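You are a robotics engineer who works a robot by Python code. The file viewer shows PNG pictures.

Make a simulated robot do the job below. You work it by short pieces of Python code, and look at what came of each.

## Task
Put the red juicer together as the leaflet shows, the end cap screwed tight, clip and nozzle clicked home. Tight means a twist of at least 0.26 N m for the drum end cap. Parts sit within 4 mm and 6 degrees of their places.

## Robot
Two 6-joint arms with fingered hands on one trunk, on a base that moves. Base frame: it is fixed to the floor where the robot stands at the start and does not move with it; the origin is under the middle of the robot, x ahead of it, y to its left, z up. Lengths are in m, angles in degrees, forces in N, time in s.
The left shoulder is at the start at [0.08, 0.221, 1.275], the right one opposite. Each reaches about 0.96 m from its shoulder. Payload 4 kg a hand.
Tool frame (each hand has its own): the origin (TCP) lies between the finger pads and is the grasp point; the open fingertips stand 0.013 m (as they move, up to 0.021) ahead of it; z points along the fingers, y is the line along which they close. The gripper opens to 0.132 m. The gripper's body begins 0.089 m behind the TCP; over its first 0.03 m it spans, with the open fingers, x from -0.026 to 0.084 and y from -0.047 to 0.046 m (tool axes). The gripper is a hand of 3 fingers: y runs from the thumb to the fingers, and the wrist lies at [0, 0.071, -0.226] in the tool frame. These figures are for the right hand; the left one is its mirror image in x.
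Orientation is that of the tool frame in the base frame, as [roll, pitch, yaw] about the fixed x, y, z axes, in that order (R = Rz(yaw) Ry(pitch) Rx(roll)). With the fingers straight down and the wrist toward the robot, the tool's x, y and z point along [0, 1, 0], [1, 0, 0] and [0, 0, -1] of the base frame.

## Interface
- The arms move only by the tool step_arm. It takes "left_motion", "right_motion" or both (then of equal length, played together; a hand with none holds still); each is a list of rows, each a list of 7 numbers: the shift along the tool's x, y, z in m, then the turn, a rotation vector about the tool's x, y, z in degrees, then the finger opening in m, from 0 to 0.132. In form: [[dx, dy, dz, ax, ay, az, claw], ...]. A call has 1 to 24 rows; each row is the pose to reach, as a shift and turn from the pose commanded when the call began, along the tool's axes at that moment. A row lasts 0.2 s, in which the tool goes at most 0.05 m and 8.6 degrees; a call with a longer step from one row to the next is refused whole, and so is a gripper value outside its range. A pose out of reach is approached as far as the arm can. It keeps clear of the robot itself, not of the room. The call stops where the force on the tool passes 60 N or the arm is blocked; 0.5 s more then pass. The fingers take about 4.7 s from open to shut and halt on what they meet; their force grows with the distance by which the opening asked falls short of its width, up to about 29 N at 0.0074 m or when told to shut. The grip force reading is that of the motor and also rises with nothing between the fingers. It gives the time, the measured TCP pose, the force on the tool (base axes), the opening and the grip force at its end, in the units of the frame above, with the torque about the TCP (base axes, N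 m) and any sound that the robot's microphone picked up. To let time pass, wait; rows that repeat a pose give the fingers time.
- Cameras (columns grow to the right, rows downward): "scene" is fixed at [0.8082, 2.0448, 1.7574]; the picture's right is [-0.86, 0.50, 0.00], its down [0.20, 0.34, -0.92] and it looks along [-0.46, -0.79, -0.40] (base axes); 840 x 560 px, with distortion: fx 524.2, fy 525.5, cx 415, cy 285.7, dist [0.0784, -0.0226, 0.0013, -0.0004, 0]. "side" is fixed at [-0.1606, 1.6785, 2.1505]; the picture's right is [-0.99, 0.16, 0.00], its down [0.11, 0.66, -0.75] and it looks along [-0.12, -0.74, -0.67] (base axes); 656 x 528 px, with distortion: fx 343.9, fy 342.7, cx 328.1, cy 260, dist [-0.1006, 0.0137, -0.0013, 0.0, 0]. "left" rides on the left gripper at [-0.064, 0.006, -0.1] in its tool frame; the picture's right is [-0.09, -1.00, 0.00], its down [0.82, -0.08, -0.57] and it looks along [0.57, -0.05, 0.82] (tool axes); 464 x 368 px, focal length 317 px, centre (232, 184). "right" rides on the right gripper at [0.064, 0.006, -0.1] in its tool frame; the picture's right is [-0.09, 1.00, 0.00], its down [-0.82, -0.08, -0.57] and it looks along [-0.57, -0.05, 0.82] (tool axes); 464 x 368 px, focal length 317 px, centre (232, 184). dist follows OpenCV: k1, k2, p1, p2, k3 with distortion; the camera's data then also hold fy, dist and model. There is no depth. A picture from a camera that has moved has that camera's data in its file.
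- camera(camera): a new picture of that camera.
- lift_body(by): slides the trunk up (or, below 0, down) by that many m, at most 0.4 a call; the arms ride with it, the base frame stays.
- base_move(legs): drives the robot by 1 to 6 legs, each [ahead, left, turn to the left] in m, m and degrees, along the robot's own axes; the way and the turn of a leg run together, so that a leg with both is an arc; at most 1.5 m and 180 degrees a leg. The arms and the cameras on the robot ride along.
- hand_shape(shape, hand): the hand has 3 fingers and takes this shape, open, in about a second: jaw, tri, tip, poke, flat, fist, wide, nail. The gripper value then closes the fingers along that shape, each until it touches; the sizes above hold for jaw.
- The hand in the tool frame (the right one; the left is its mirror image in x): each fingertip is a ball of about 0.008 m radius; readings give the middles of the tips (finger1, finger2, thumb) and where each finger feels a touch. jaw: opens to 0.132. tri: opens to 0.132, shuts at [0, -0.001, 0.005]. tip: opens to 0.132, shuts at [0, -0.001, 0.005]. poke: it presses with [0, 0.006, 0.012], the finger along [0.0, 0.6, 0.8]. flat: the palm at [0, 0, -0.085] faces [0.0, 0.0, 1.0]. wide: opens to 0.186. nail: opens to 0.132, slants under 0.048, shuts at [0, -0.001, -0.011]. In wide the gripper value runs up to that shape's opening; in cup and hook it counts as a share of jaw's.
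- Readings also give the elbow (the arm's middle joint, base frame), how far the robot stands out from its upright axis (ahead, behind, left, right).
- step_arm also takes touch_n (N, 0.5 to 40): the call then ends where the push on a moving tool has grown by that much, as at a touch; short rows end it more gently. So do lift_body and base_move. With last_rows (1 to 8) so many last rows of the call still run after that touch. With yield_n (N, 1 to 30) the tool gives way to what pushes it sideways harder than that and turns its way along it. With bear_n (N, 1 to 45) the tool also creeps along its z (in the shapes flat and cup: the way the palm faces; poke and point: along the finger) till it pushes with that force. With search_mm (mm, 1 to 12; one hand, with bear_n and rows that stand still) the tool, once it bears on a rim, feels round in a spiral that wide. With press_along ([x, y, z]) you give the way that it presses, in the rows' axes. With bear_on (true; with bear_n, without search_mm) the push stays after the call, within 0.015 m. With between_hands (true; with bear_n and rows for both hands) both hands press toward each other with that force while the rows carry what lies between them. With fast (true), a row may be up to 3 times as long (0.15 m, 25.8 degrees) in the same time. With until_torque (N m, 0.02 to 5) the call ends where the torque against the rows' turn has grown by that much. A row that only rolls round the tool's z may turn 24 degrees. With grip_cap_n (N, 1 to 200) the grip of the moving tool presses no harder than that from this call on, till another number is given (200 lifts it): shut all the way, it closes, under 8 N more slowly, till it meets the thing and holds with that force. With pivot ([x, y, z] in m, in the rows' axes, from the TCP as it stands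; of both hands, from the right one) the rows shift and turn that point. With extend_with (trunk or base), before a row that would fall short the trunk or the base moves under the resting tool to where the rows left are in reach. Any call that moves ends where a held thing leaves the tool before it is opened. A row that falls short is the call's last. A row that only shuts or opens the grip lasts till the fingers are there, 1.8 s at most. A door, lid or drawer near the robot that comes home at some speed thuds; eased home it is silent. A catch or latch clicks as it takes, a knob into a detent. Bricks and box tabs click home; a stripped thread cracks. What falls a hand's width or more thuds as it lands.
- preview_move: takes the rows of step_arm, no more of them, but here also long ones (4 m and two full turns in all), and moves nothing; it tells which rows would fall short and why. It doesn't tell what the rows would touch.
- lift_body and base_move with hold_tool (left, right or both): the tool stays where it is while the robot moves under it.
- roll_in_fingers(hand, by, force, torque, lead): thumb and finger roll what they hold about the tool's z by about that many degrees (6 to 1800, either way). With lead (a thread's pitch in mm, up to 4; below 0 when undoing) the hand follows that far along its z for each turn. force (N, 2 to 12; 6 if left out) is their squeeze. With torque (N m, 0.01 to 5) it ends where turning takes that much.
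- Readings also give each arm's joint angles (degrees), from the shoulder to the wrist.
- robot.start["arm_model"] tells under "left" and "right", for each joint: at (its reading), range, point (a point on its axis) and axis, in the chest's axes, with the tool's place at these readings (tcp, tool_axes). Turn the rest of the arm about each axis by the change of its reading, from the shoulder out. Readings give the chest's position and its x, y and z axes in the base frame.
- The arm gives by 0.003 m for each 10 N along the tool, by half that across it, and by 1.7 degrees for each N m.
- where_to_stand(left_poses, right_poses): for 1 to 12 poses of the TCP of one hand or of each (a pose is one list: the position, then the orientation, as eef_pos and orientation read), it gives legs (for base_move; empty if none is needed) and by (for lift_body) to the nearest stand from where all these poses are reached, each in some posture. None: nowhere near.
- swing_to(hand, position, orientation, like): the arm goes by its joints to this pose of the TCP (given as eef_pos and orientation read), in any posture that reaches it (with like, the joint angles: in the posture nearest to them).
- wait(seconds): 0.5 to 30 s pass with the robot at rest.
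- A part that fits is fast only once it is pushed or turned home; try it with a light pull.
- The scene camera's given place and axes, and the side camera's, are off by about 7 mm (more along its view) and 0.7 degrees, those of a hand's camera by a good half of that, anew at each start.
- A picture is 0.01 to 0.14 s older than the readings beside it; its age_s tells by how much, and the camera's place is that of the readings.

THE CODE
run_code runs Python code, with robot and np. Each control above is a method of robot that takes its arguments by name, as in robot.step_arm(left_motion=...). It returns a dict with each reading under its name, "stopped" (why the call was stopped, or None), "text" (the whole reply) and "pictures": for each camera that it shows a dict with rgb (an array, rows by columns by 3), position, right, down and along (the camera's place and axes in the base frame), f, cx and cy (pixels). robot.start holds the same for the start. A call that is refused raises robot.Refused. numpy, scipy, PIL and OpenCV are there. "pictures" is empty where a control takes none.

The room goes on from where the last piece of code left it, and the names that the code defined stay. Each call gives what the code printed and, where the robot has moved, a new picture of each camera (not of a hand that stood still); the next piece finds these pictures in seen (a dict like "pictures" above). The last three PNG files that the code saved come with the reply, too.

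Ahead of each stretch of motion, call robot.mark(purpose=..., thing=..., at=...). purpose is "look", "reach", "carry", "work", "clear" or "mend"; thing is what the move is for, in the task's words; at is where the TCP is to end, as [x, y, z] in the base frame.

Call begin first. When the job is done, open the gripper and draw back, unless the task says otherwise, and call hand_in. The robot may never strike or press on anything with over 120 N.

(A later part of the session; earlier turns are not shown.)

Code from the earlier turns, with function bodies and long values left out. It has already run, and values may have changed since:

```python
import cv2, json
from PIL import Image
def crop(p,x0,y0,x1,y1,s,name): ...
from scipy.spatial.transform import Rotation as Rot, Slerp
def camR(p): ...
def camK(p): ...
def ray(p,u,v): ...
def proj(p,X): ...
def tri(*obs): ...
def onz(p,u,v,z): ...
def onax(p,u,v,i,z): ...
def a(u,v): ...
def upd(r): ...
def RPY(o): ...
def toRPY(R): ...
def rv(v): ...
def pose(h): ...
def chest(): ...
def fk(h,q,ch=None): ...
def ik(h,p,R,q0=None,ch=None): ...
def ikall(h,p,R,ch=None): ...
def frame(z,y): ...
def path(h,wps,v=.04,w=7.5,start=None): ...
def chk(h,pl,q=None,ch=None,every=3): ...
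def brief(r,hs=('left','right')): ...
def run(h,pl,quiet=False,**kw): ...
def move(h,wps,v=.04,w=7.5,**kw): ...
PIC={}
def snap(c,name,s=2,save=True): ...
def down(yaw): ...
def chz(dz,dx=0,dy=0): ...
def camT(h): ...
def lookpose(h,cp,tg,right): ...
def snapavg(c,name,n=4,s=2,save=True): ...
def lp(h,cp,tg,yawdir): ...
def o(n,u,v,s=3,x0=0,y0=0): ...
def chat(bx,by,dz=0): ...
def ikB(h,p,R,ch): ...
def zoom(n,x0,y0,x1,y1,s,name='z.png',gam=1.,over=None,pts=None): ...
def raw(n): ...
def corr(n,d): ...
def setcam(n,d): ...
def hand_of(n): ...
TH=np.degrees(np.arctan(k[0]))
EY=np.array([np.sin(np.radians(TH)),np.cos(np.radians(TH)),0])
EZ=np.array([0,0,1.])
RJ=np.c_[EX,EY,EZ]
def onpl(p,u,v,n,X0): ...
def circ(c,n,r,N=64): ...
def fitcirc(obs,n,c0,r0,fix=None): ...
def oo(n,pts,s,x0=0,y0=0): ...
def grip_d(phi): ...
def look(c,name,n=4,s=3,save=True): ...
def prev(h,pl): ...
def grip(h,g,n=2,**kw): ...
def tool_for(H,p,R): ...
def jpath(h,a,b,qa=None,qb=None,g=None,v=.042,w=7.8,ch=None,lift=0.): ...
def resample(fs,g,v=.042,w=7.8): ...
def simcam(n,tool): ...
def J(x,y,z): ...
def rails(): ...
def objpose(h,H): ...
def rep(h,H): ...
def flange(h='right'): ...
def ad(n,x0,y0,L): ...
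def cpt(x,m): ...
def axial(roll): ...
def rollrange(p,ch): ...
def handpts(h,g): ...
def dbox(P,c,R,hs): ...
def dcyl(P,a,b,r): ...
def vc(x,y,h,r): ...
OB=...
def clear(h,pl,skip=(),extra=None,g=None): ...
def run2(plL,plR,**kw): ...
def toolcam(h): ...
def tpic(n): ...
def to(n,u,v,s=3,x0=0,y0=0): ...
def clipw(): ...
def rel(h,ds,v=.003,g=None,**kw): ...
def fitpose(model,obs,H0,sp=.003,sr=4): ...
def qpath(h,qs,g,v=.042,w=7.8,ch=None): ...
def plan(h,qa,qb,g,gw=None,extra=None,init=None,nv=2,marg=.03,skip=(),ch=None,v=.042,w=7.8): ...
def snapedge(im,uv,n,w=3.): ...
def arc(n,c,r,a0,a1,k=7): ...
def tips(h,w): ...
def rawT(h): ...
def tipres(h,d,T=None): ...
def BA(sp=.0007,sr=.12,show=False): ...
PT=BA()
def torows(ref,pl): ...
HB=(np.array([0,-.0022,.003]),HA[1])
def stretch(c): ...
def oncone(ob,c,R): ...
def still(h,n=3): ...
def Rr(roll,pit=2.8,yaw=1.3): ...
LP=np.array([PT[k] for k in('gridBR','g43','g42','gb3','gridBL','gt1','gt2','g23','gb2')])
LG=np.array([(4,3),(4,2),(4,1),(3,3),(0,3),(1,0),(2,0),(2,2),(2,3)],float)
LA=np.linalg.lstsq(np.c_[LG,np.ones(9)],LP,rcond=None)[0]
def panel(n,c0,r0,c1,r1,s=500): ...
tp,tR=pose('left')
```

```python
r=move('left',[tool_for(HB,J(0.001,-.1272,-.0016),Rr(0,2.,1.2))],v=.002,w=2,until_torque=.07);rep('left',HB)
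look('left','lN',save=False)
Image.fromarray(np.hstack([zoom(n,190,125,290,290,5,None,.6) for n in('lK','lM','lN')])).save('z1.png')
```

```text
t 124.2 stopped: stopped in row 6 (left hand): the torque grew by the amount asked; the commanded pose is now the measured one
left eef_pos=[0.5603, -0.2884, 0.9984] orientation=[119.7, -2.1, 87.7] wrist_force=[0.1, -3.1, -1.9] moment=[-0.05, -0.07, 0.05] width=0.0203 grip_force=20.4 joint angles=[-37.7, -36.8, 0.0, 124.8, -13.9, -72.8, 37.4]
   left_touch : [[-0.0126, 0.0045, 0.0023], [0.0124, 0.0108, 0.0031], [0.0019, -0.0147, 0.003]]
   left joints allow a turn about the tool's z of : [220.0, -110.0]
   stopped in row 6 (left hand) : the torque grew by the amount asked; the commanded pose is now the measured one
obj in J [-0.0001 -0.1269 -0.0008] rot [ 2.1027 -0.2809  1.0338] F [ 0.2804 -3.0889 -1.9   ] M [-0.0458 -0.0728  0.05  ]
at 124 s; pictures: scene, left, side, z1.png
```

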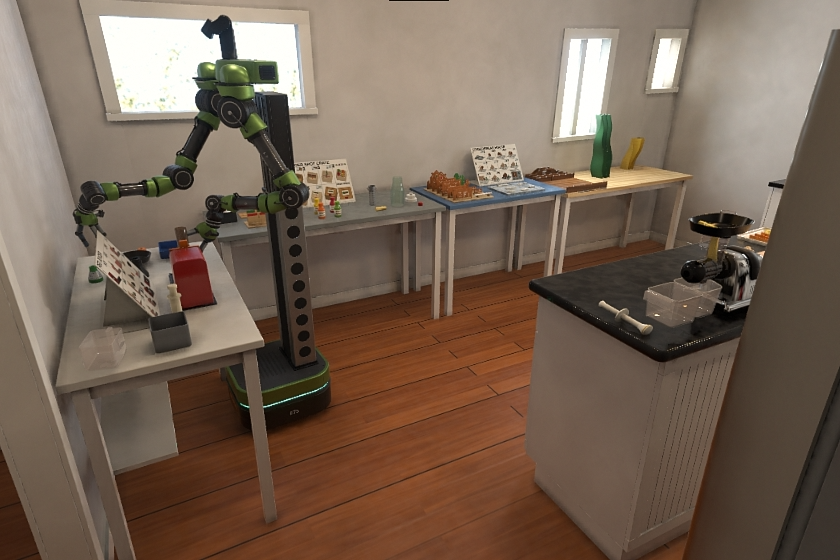

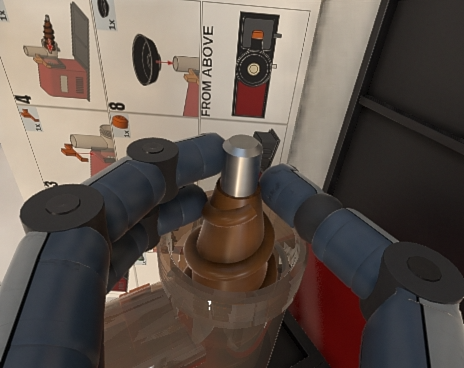

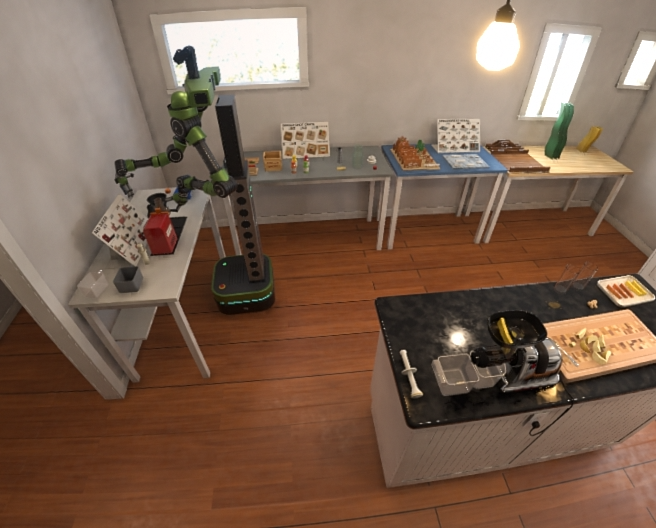

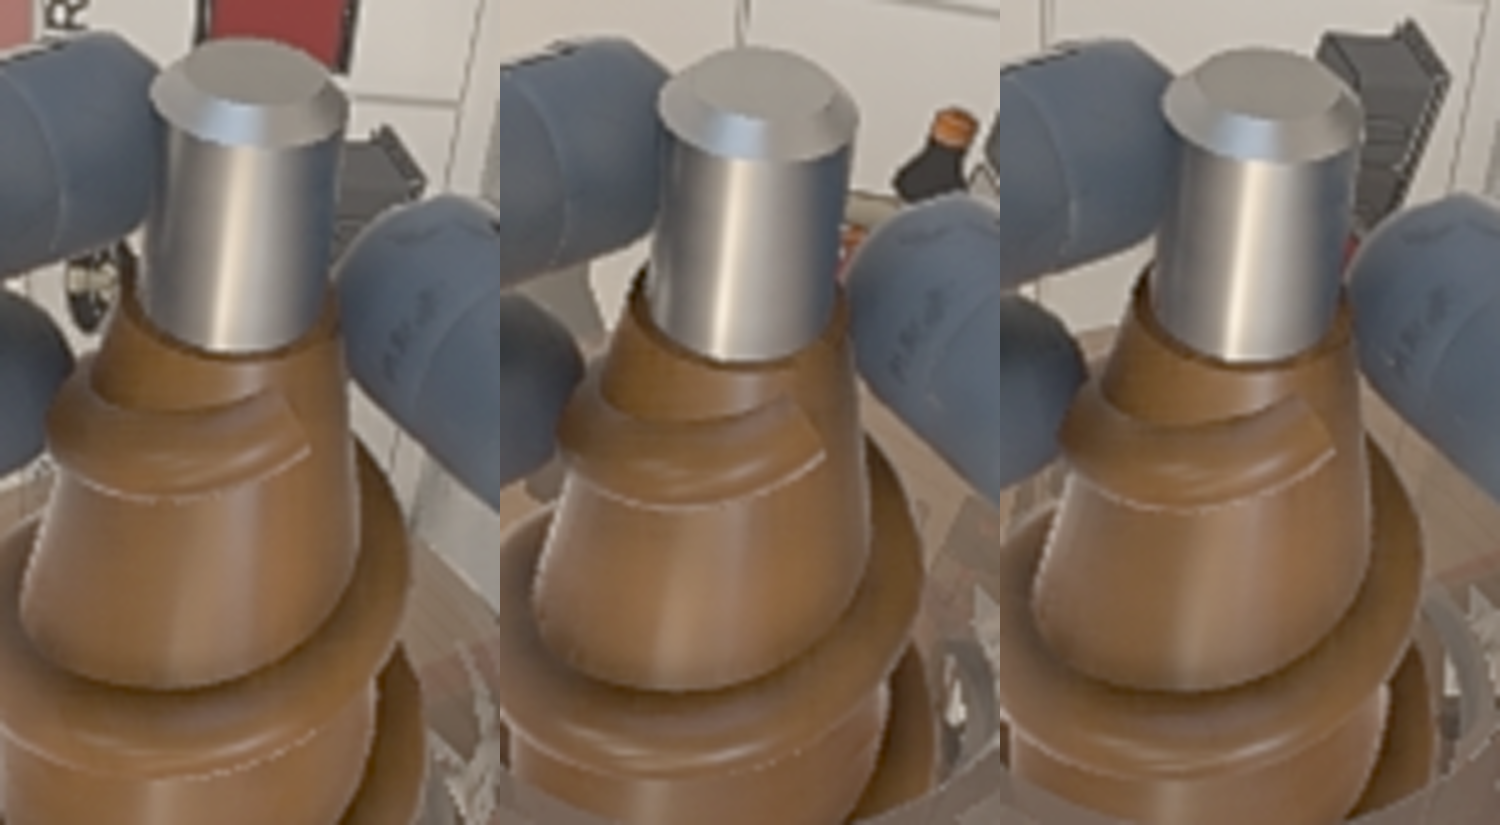

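```python
r=move('left',[tool_for(HB,J(0.0005,-.1270,-.001),Rr(-9.5,1.8,1.2))],v=.002,w=3);rep('left',HB)
tp,tR=pose('left')
robot.mark(purpose='clear',thing='auger',at=[.5,-.1,1.15])
grip('left',.06,1,grip_cap_n=200)
look('left','lO',2,save=False)
for d,t,yw in[((-.06,-.13,.03),66,90),((-.11,-.10,.09),60,100),((-.11,-.05,.12),55,120),((-.1,.05,.15),45,150),((-.08,.12,.15),35,180)]:
    R_=rv([0,0,yw-90])@rv(-t*EY)@down(90-TH);print(d,ikB('left',J(*d),R_,chest()))
zoom('lO',100,100,364,368,3,'z2.png',.6,over=[circ(J(0,-.1,0),EY,.033),circ(J(0,-.147,0),EY,.005)]);
```

```text
t 125.5 stopped: None
left eef_pos=[0.5601, -0.2885, 0.9977] orientation=[110.5, -1.8, 88.0] wrist_force=[1.0, -0.7, -1.2] moment=[-0.06, 0.02, 0.01] width=0.0203 grip_force=20.2 joint angles=[-44.1, -39.2, 0.0, 121.0, -23.3, -62.0, 48.9]
   left_touch : [[-0.0123, 0.0052, 0.0024], [0.0132, 0.0113, 0.0029], [0.0023, -0.0131, 0.0023]]
   left joints allow a turn about the tool's z of : [220.0, -120.0]
obj in J [ 0.0003 -0.127  -0.0012] rot [ 1.9068 -9.4777  1.187 ] F [ 1.0391 -0.6406 -1.2   ] M [-0.0611  0.0165  0.01  ]
t 126.9 stopped: None
left eef_pos=[0.5594, -0.2872, 0.9976] orientation=[110.5, -1.8, 87.7] wrist_force=[0.6, 0.3, 0.3] moment=[-0.02, -0.02, 0.05] width=0.0605 grip_force=0.0 joint angles=[-43.8, -39.3, 0.0, 120.9, -23.3, -61.7, 48.6]
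   left_mean force : [0.17, -0.83, -0.68]
   right_mean force : [-0.31, -0.11, -0.13]
   left joints allow a turn about the tool's z of : [220.0, -120.0]
[[-0.0122, 0.0382, 0.0051], [0.0112, 0.0383, 0.0057], [0.0, -0.0403, 0.0034]]
(-0.06, -0.13, 0.03) [[-61, -46, 0, 130, -23, -70, 63]]
(-0.11, -0.1, 0.09) [[-79, -51, 0, 144, -20, -91, 85]]
(-0.11, -0.05, 0.12) []
(-0.1, 0.05, 0.15) []
(-0.08, 0.12, 0.15) []
at 127 s; pictures: scene, left, side, z2.png
```

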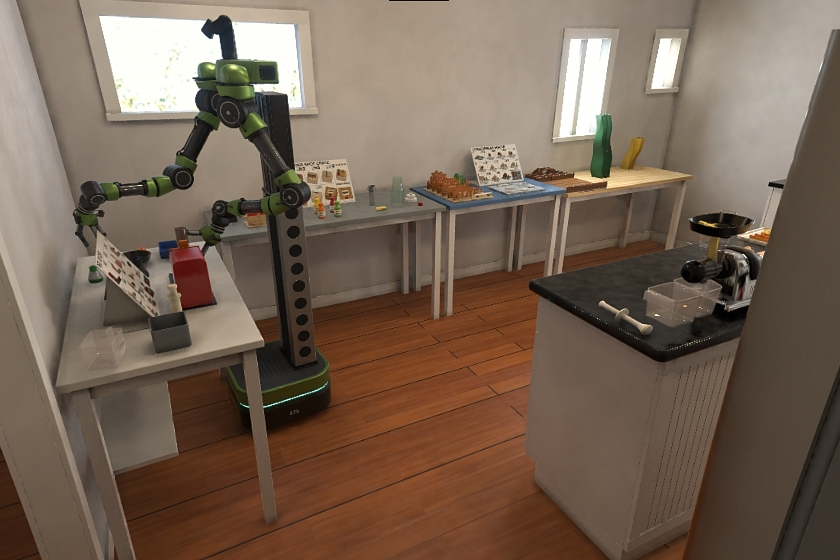

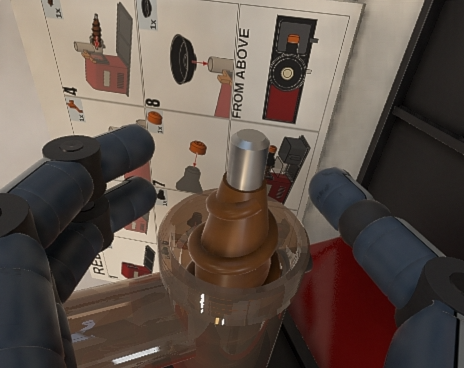

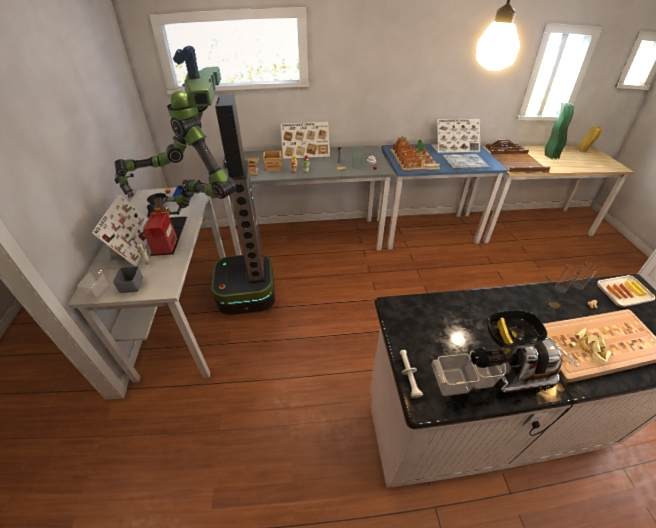

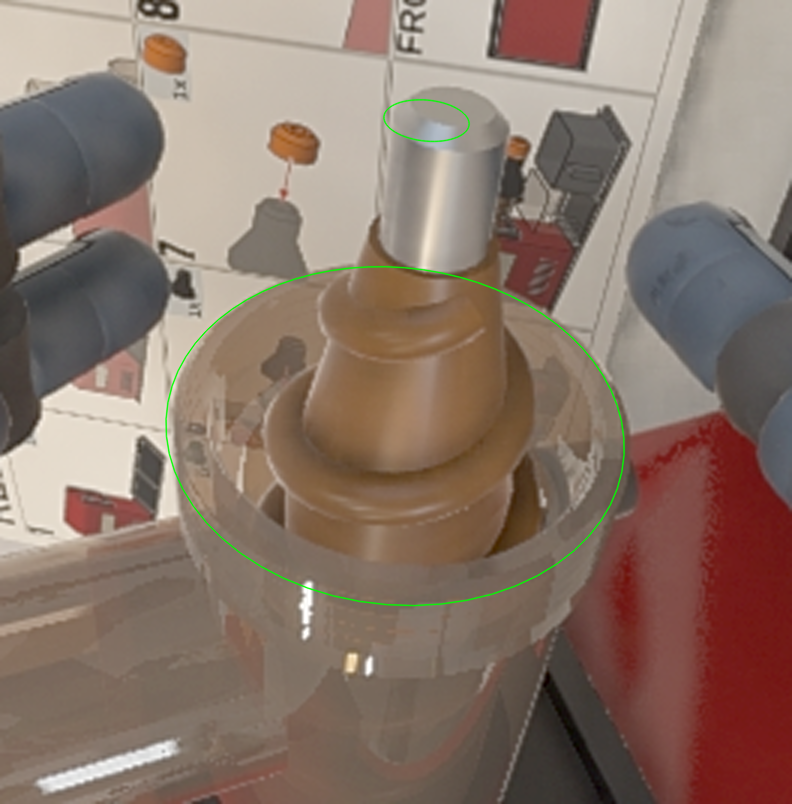

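```python
OB['auger']=lambda P:dcyl(P,J(0,-.1,0),J(0,-.148,0),.012)
tp,tR=pose('left');a_=(tp-.035*tR[:,2]-.02*EY+.02*EZ,rv(4*EY)@tR)
qa=ik('left',*a_)[0];qb=ik('left',np.array([.63,.10,1.13]),down(275),[50,15,0,95,25,-90,130])[0]
plL=path('left',[a_],v=.02)+plan('left',qa,qb,.06,init=[[-20,-20,0,135,-10,-84,64],[25,-5,0,130,8,-85,95]],marg=.035)
print(onz(*o('rX',673,393),.908),PT['scrtop'])
print(fitcirc(oo('rX',[(577,290),(590,235),(630,195),(680,185),(740,203),(772,245),(783,295)],3),EZ,[.894,-.515,.845],.026,fix=lambda x:[(x[2]-.845)*1e4]))
print(fitcirc(oo('rX',[(611,385),(625,424),(672,443),(720,423),(735,385)],3),EZ,[.894,-.515,.905],.012,fix=lambda x:[(x[2]-.9065)*1e4]))
for yw in(225,235,240):print(yw,ikB('right',[.8935,-.514,.903],down(yw),chest()))
print(ikB('right',J(0,-.24,0),axial(-90),chest()),ikB('right',J(0,-.15,0),axial(-90),chest()),ikB('right',J(0,-.24,0),axial(-110),chest()))
```

```text
left 25 rows; clearance {'body': (0.049, 19), 'drum': (0.041, 0), 'chute': (0.034, 3), 'clip': (0.047, 13), 'auger': (0.013, 0)}
[[-57. -41.   0. 129. -22. -75.  57.]
 [-27. -23.   0. 139. -10. -83.  86.]
 [ 13.  -7.   0. 130.   8. -91. 118.]
 [ 46.  11.   0. 116.  25. -94. 148.]]
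[[0.54, -0.31, 1.05], [0.58, -0.3, 1.1], [0.62, -0.26, 1.13], [0.64, -0.21, 1.14], [0.65, -0.16, 1.13], [0.65, -0.1, 1.11], [0.64, -0.04, 1.1], [0.64, 0.03, 1.11], [0.63, 0.1, 1.13]]
[ 0.8947 -0.5154  0.908 ] [ 0.8946 -0.5153  0.908 ]
(array([ 0.8948, -0.5146,  0.845 ]), np.float64(0.027431607937526633), array([-0.1, -0.1,  0.3, -0.2,  0.2, -0.4,  0.2,  0. ]))
(array([ 0.8945, -0.5157,  0.9065]), np.float64(0.013262433203038132), array([-0.2,  0.2, -0.1, -0.1,  0.1,  0. ]))
225 [[-17, 49, 0, 12, -47, -51, -90]]
235 [[-17, 41, 0, 28, -41, -50, -106]]
240 [[-16, 39, 0, 32, -39, -48, -113]]
[[-3, -16, 0, 94, 51, -78, -95]] [[-21, -12, 0, 91, 51, -64, -83]] [[-4, -19, 0, 96, 55, -64, -112]]
at 127 s; pictures: none, as the robot has not moved
```

```python
Rs=down(237);SC=np.array([.8946,-.5153,.9035]);Ps=SC-.0015*Rs[:,1]
plR=path('right',[(Ps+.035*EZ,Rs,.044),(Ps,Rs,.044,.008)],v=.012,w=3);clear('right',plR,skip=('screen',))
robot.mark(purpose='reach',thing='screen',at=Ps.tolist())
r=run2(plL,plR)
look('right','rY',save=False);look('left','lP')
c_,r_,e_=None,None,None
zoom('rY',100,60,364,290,4,'z1.png',.8,over=[circ([*SC[:2],.9065],EZ,.0132),circ([*SC[:2],.841],EZ,.0272)]);
```

```text
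right 11 rows; clearance {'table': (0.049, 10), 'cap': (0.054, 10), 'wall': (0.017, 5)}
t 134.0 stopped: None
left eef_pos=[0.6303, 0.101, 1.1302] orientation=[-179.9, 0.0, -85.0] wrist_force=[0.0, -0.1, -0.3] moment=[-0.01, 0.02, 0.02] width=0.0605 grip_force=0.1 joint angles=[46.9, 10.4, 0.0, 116.5, 25.6, -94.2, 147.7]
right eef_pos=[0.8959, -0.5156, 0.903] orientation=[-179.9, -0.1, -123.1] wrist_force=[-0.5, -0.1, -0.1] moment=[-0.01, 0.04, 0.05] width=0.0445 grip_force=0.1 joint angles=[-16.5, 39.0, 0.0, 32.0, -39.9, -49.8, -109.9]
   left joints allow a turn about the tool's z of : [40.0, -20.0]
   right joints allow a turn about the tool's z of : [10.0, -40.0]
at 134 s; pictures: scene, right, left, side, lP.png, z1.png
```

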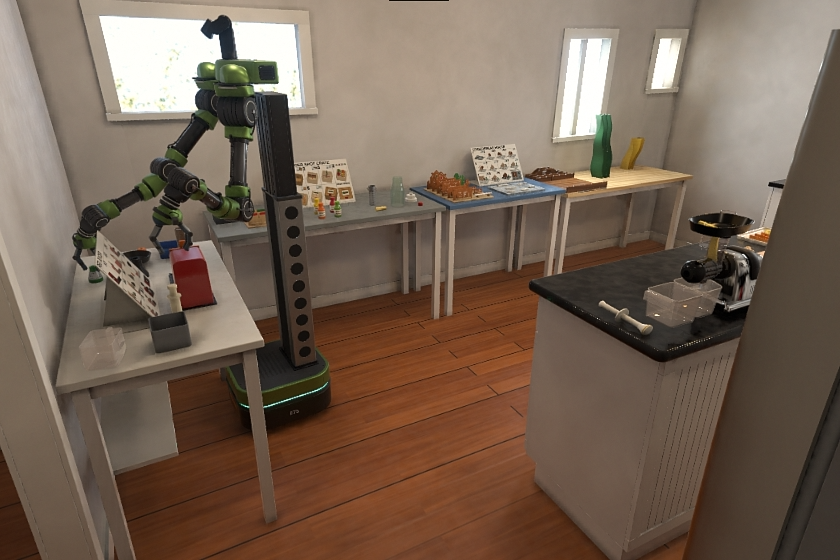

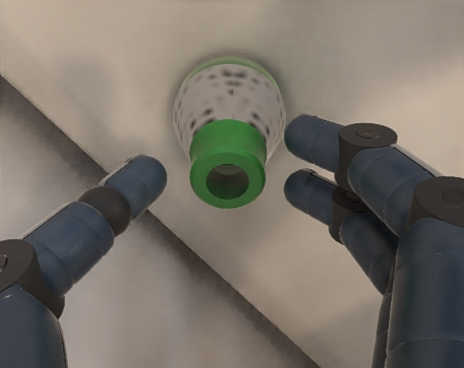

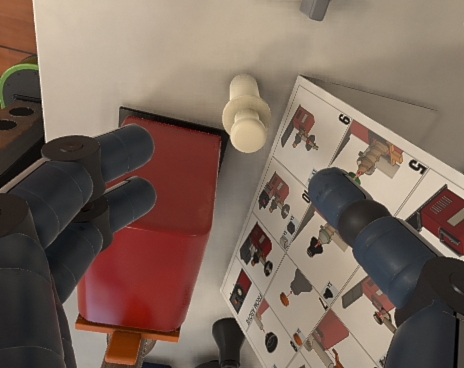

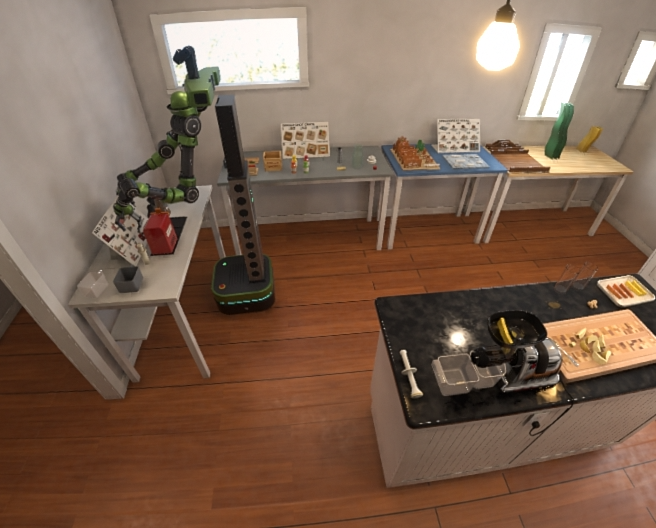

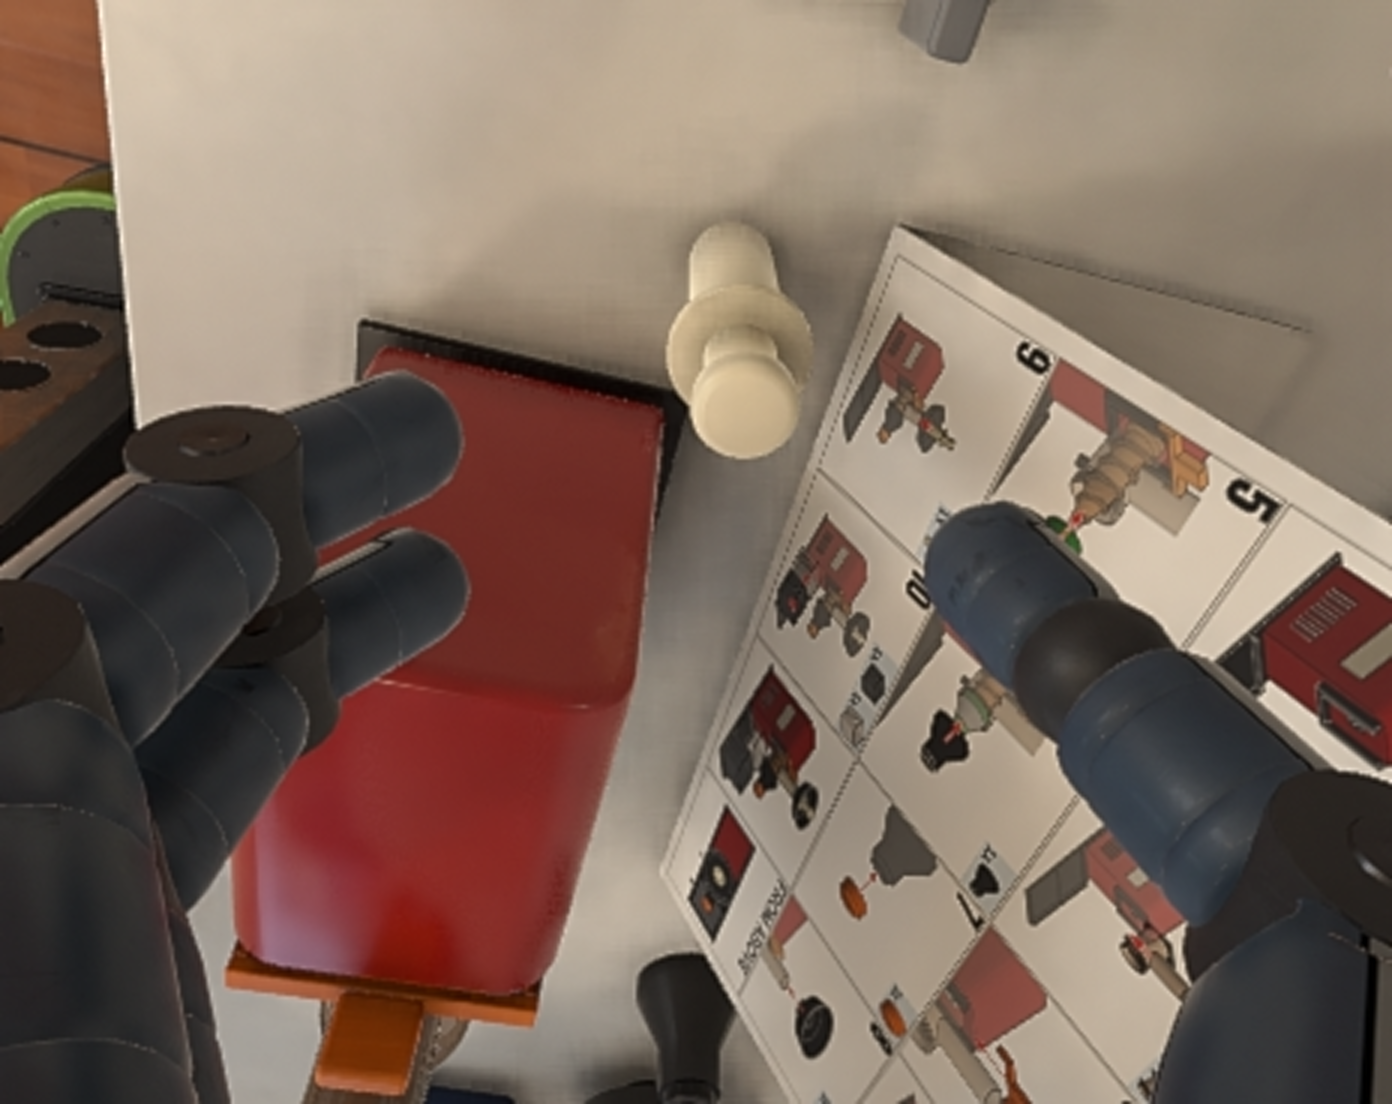

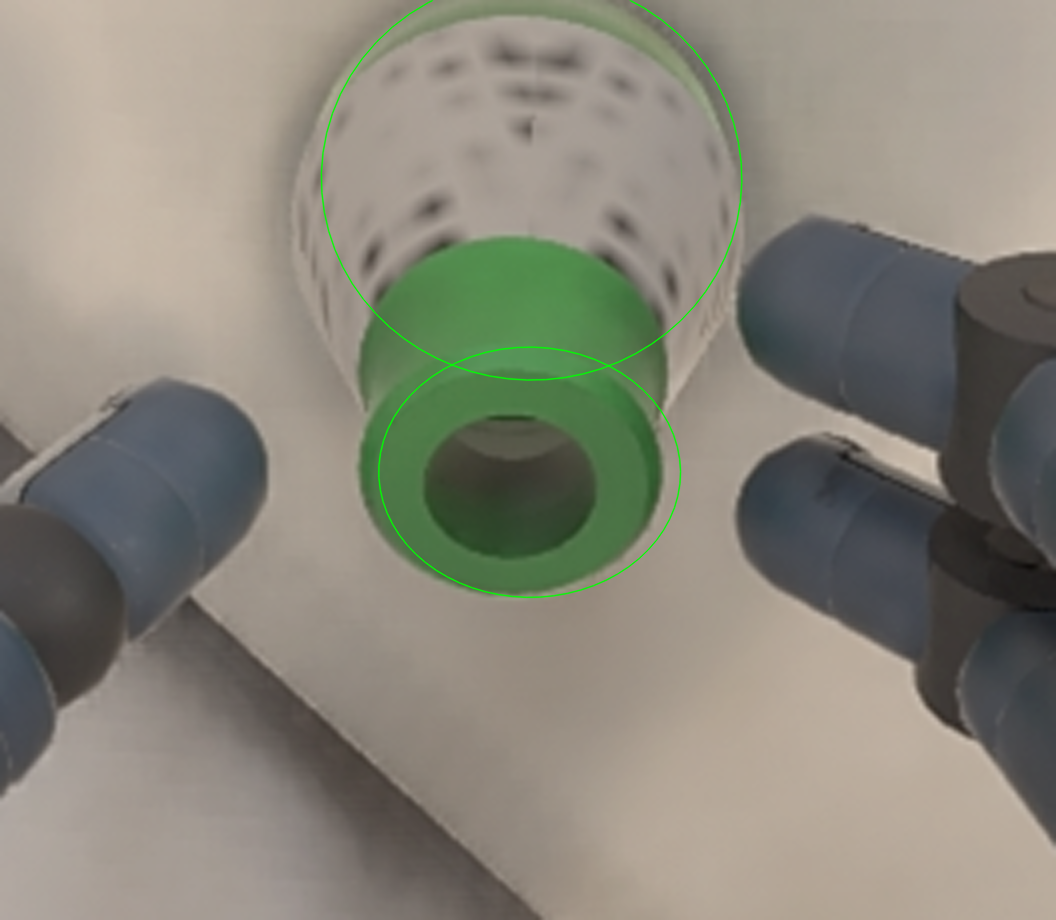

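```python
top=onz(*to('rY',510,487,4,100,60),-.005);print(top)
print(fitcirc([to('rY',u,v,4,100,60) for u,v in[(292,215),(330,100),(420,32),(520,15),(620,35),(700,100),(744,215)]],EZ,[0,0,.05],.027,fix=lambda x:[(x[2]-.051)*1e4]))
if abs(top[0])<.0015:
    grip('right',0.,2,grip_cap_n=16)
    look('right','rZ',save=False);zoom('rZ',100,40,364,270,4,'z1.png',.8)
```

```text
[ 0.0015  0.0004 -0.005 ]
(array([-0.0008,  0.0003,  0.051 ]), np.float64(0.028047372244092865), array([-0.2,  0.3,  0. , -0.3,  0.1,  0. ,  0. , -0. ]))
at 134 s; pictures: none, as the robot has not moved
```

```python
grip('right',0.,2,grip_cap_n=16)
look('right','rZ',save=False);zoom('rZ',100,40,364,270,4,'z1.png',.8);
```

```text
t 136.9 stopped: None
right eef_pos=[0.8958, -0.5175, 0.9036] orientation=[-179.9, -0.1, -123.1] wrist_force=[0.1, 0.0, 0.0] moment=[0.0, -0.01, 0.01] width=0.0183 grip_force=11.4 joint angles=[-16.4, 38.5, 0.0, 33.2, -39.6, -50.3, -110.4]
   left_mean force : [0.04, -0.01, -0.13]
   right_mean force : [-0.06, -0.07, 0.24]
   right_touch : [[0.0081, 0.0121, 0.0048], [-0.0079, 0.0097, 0.0051], [0.0003, -0.0115, 0.0037]]
   right joints allow a turn about the tool's z of : [10.0, -40.0]
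[[0.0121, 0.0168, 0.0058], [-0.0121, 0.0136, 0.0053], [0.0011, -0.0176, 0.0034]]
at 137 s; pictures: scene, right, side, z1.png
```

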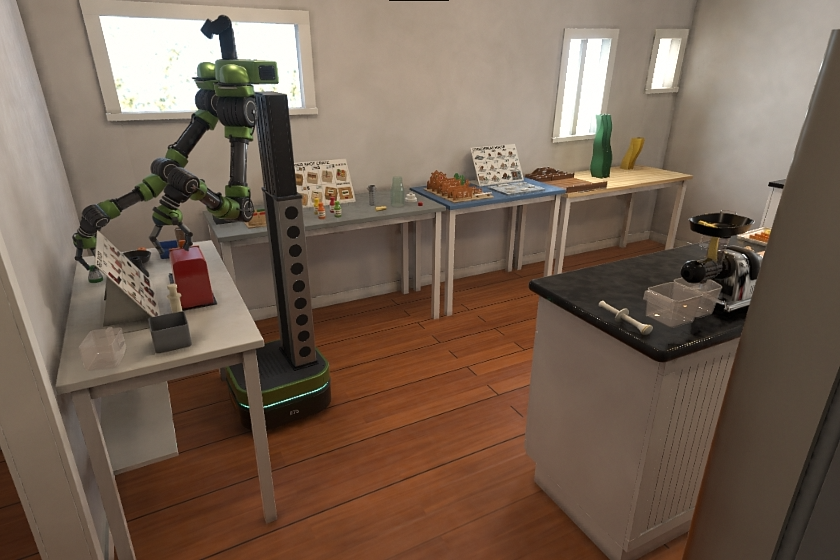

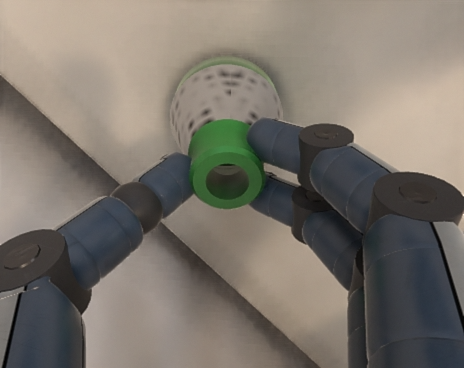

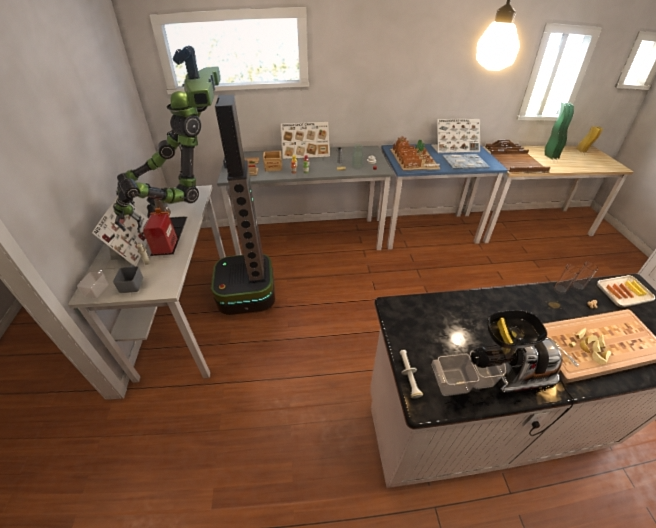

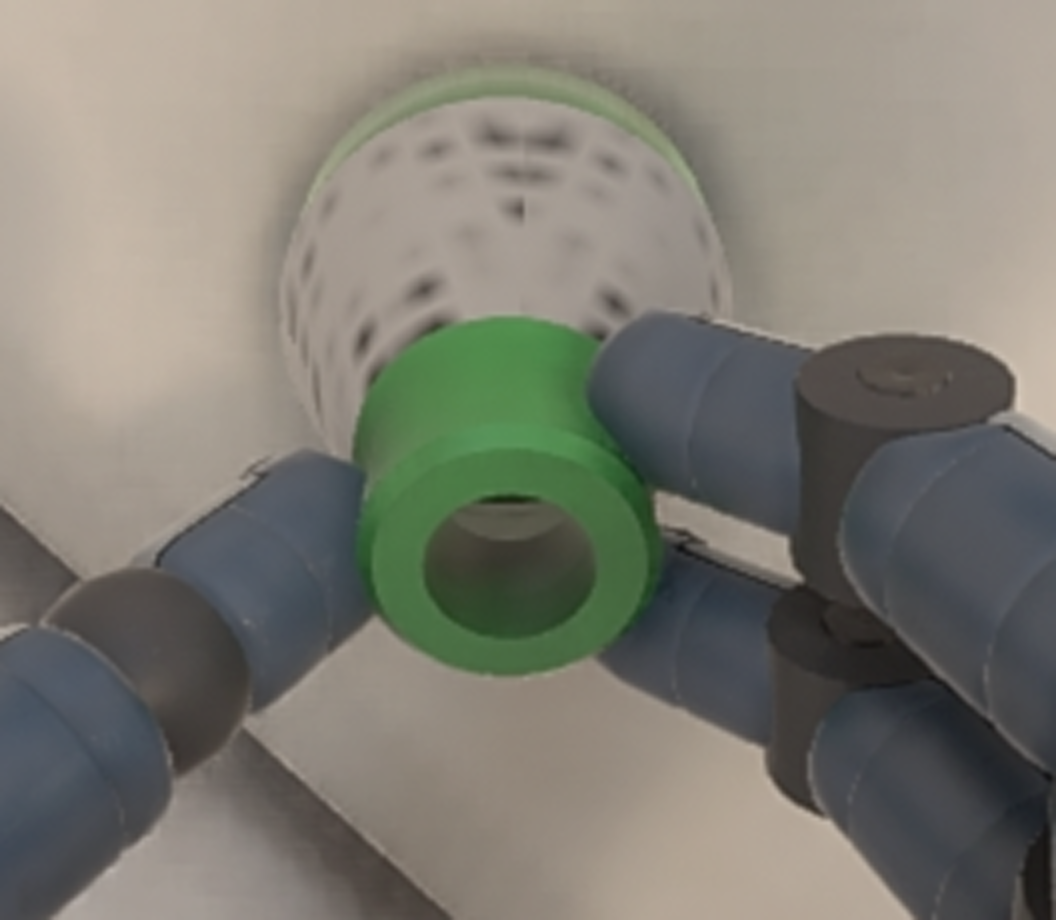

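```python
tp,tR=pose('right');scx=np.array([(0,0,.05,.028),(0,0,.02,.02)])
a_=(tp+[-.005,0,.04],tR);qa=ik('right',*a_)[0];b_=(J(0,-.232,0),axial(-90));qb=ik('right',*b_,[-3,-16,0,94,51,-78,-95])[0]
pl=path('right',[a_],v=.02)+plan('right',qa,qb,0.,.03,scx,marg=.035,skip=('screen',),v=.038,w=7)
robot.mark(purpose='carry',thing='screen',at=J(0,-.151,0).tolist())
```

```text
right 21 rows; clearance {'table': (0.025, 0), 'drum': (0.054, 20), 'leaf': (0.048, 8), 'cap': (0.035, 7), 'wall': (0.033, 0), 'auger': (0.006, 20)}
[[ -17.   34.    0.   48.  -35.  -59. -118.]
 [  -5.   18.    0.   75.   20.  -55. -147.]
 [   1.    3.    0.   87.   51.  -67. -149.]
 [  -5.  -16.    0.   94.   51.  -76.  -94.]]
[[0.88, -0.51, 0.94], [0.87, -0.49, 0.96], [0.83, -0.47, 1.0], [0.74, -0.45, 1.02], [0.67, -0.43, 1.02], [0.62, -0.41, 1.02], [0.58, -0.4, 1.01]]
at 137 s; pictures: none, as the robot has not moved
```

```python
b_=(J(0,-.235,0),axial(-115));qb=ik('right',*b_,[-3,-16,0,94,51,-78,-95])[0]
pl=path('right',[a_],v=.02)+plan('right',qa,qb,0.,.03,scx,marg=.035,skip=('screen',),v=.036,w=7,nv=1)
run('right',pl)
look('right','ra',save=False)
HS=(np.array([0,0,.063]),axial(-115).T@RJ);rep('right',HS)
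def ring(h,H,L):
    p,R=objpose(h,H);return [circ(p+R@[0,y,0],R[:,1],r) for y,r in L]
zoom('ra',100,0,364,240,4,'z1.png',.7)
zoom('ra',0,0,464,368,3,'z2.png',.7,over=rails()+[circ(J(0,-.099,0),EY,.033),circ(J(0,-.099,0),EY,.028)]+ring('right',HS,[(0,.027),(-.067,.0075)]));
```

```text
right 19 rows; clearance {'table': (0.034, 0), 'drum': (0.054, 17), 'leaf': (0.035, 7), 'cap': (0.033, 9), 'wall': (0.039, 0), 'auger': (0.006, 17)}
[[ -17.   34.    0.   48.  -35.  -59. -118.]
 [ -28.   -3.    0.  106.  -34.  -64.  -78.]
 [  -5.  -20.    0.   96.   57.  -59. -117.]]
[[0.89, -0.5, 0.95], [0.85, -0.45, 0.99], [0.78, -0.43, 1.04], [0.69, -0.42, 1.0], [0.62, -0.41, 0.97], [0.57, -0.39, 0.97], [0.56, -0.4, 1.0]]
t 142.6 stopped: None
right eef_pos=[0.5543, -0.3934, 0.9968] orientation=[89.7, 24.9, 176.9] wrist_force=[-0.4, -0.3, 0.3] moment=[-0.01, 0.01, 0.02] width=0.0184 grip_force=15.5 joint angles=[-5.5, -19.8, 0.0, 96.0, 56.8, -59.4, -116.6]
   right_touch : [[0.0078, 0.0114, 0.005], [-0.008, 0.0098, 0.0045], [-0.0008, -0.0114, 0.0043]]
   right joints allow a turn about the tool's z of : [90.0, -30.0]
obj in J [-0.0018 -0.1692  0.0013] rot [0.2718 0.1006 0.3659] F [-0.3818 -0.3228  0.3   ] M [-0.0106  0.0094  0.02  ]
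at 143 s; pictures: scene, right, side, z1.png, z2.png
```

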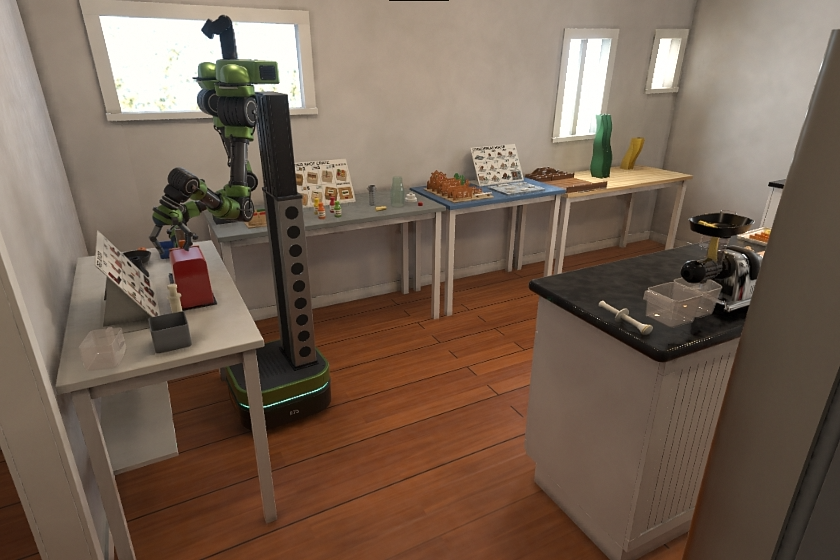

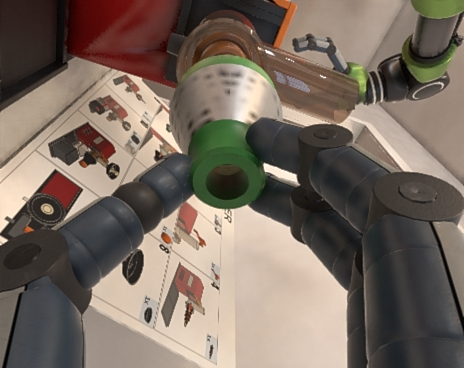

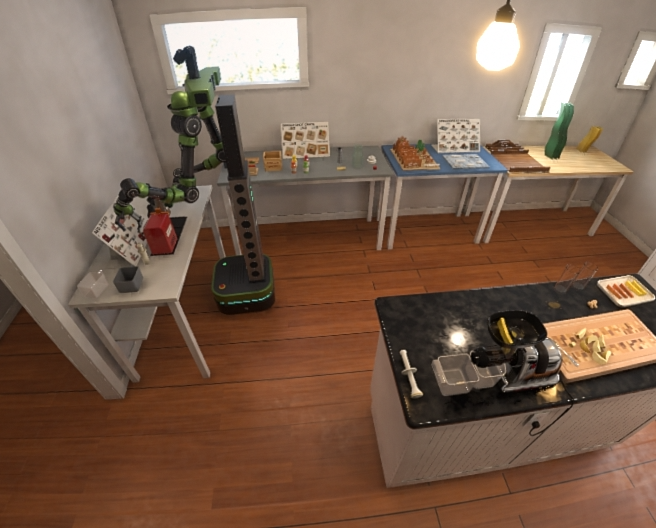

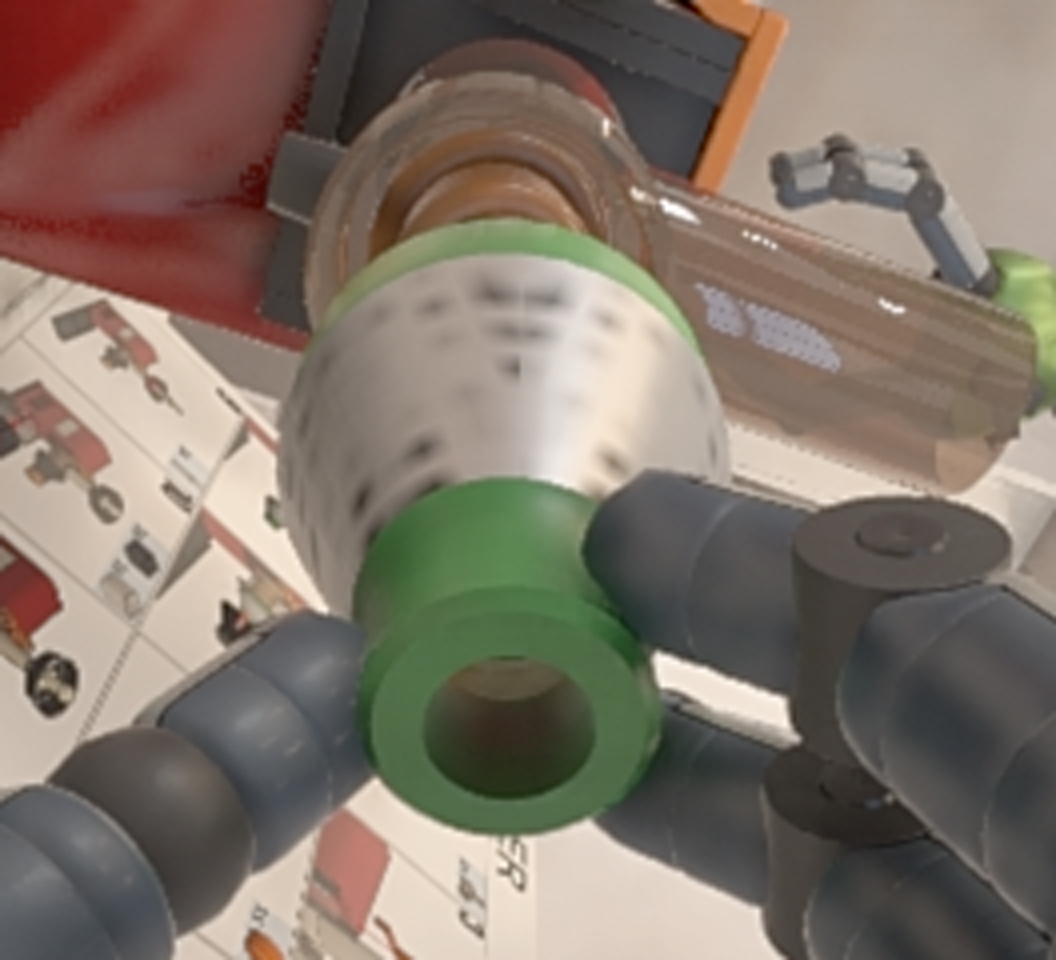

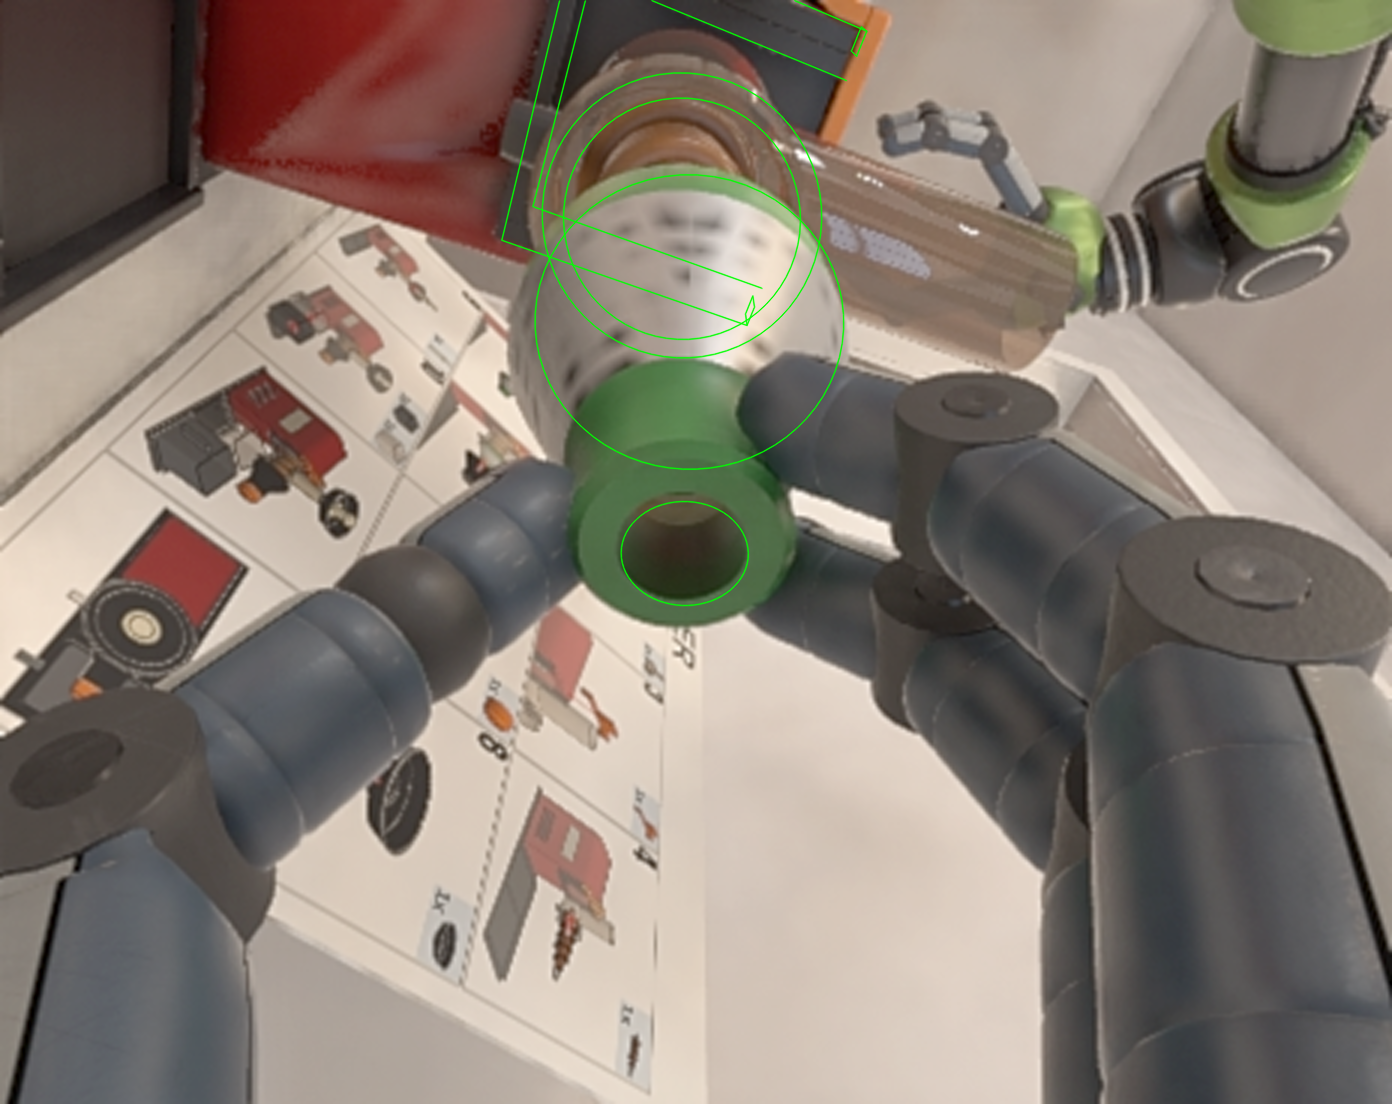

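```python
def axis_from(c_far,c_near,zbase,Rref):
    ax=(c_far-c_near)/np.linalg.norm(c_far-c_near);rot=Rot.align_vectors([ax],[EZ])[0].as_matrix()
    return c_near+ax*(zbase-c_near[2])/ax[2],rot@Rref
def scr_in_hand(n,pts,topuv,s,x0,y0):
    c,r,e=fitcirc([to(n,u,v,s,x0,y0) for u,v in pts],EZ,[0,0,.05],.027,fix=lambda x:[(x[2]-.051)*1e4,(x[3]-.028)*1e4]);c=c+[.0013,0,0]
    t=onz(*to(n,*topuv,s,x0,y0),-.0037);print(c,t,e);return axis_from(c,t,.063,axial(-115).T@RJ)
HS=scr_in_hand('ra',[(277,450),(312,345),(400,272),(505,254),(605,275),(685,340),(729,450)],(510,728),4,100,0);rep('right',HS)
r=move('right',[tool_for(HS,J(0,-.15,-.0015),RJ),tool_for(HS,J(0,-.107,-.0015),RJ)],v=.009,w=2);rep('right',HS)
look('right','rb',save=False)
Image.fromarray(np.hstack([zoom('rb',150,0,310,160,5,None,.7),zoom('rb',150,0,310,160,5,None,.7,over=ring('right',HS,[(0,.027),(.008,.033),(.008,.028)]))])).save('z1.png')
```

```text
[ 0.0008 -0.0014  0.051 ] [ 0.0005  0.0003 -0.0037] [-0.1  0.1  0.1 -0.3  0.1  0.   0.1 -0.   0. ]
obj in J [-0.0019 -0.1692 -0.0007] rot [-1.5106  0.0961 -0.1544] F [-0.3818 -0.3228  0.3   ] M [-0.0106  0.0094  0.02  ]
t 144.6 stopped: None
right eef_pos=[0.5617, -0.3319, 0.9946] orientation=[88.2, 25.3, 176.3] wrist_force=[0.0, 0.0, -0.5] moment=[0.02, -0.01, 0.04] width=0.0184 grip_force=15.8 joint angles=[-19.1, -16.6, 0.0, 92.0, 57.1, -47.9, -109.3]
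   right_touch : [[0.0079, 0.0114, 0.0046], [-0.0074, 0.0099, 0.0051], [0.0003, -0.012, 0.0041]]
   right joints allow a turn about the tool's z of : [130.0, -30.0]
obj in J [ 0.0019 -0.1074 -0.0014] rot [-0.1522 -0.3039 -0.1222] F [ 0.   0.  -0.5] M [ 0.0205 -0.0088  0.04  ]
at 145 s; pictures: scene, right, side, z1.png
```

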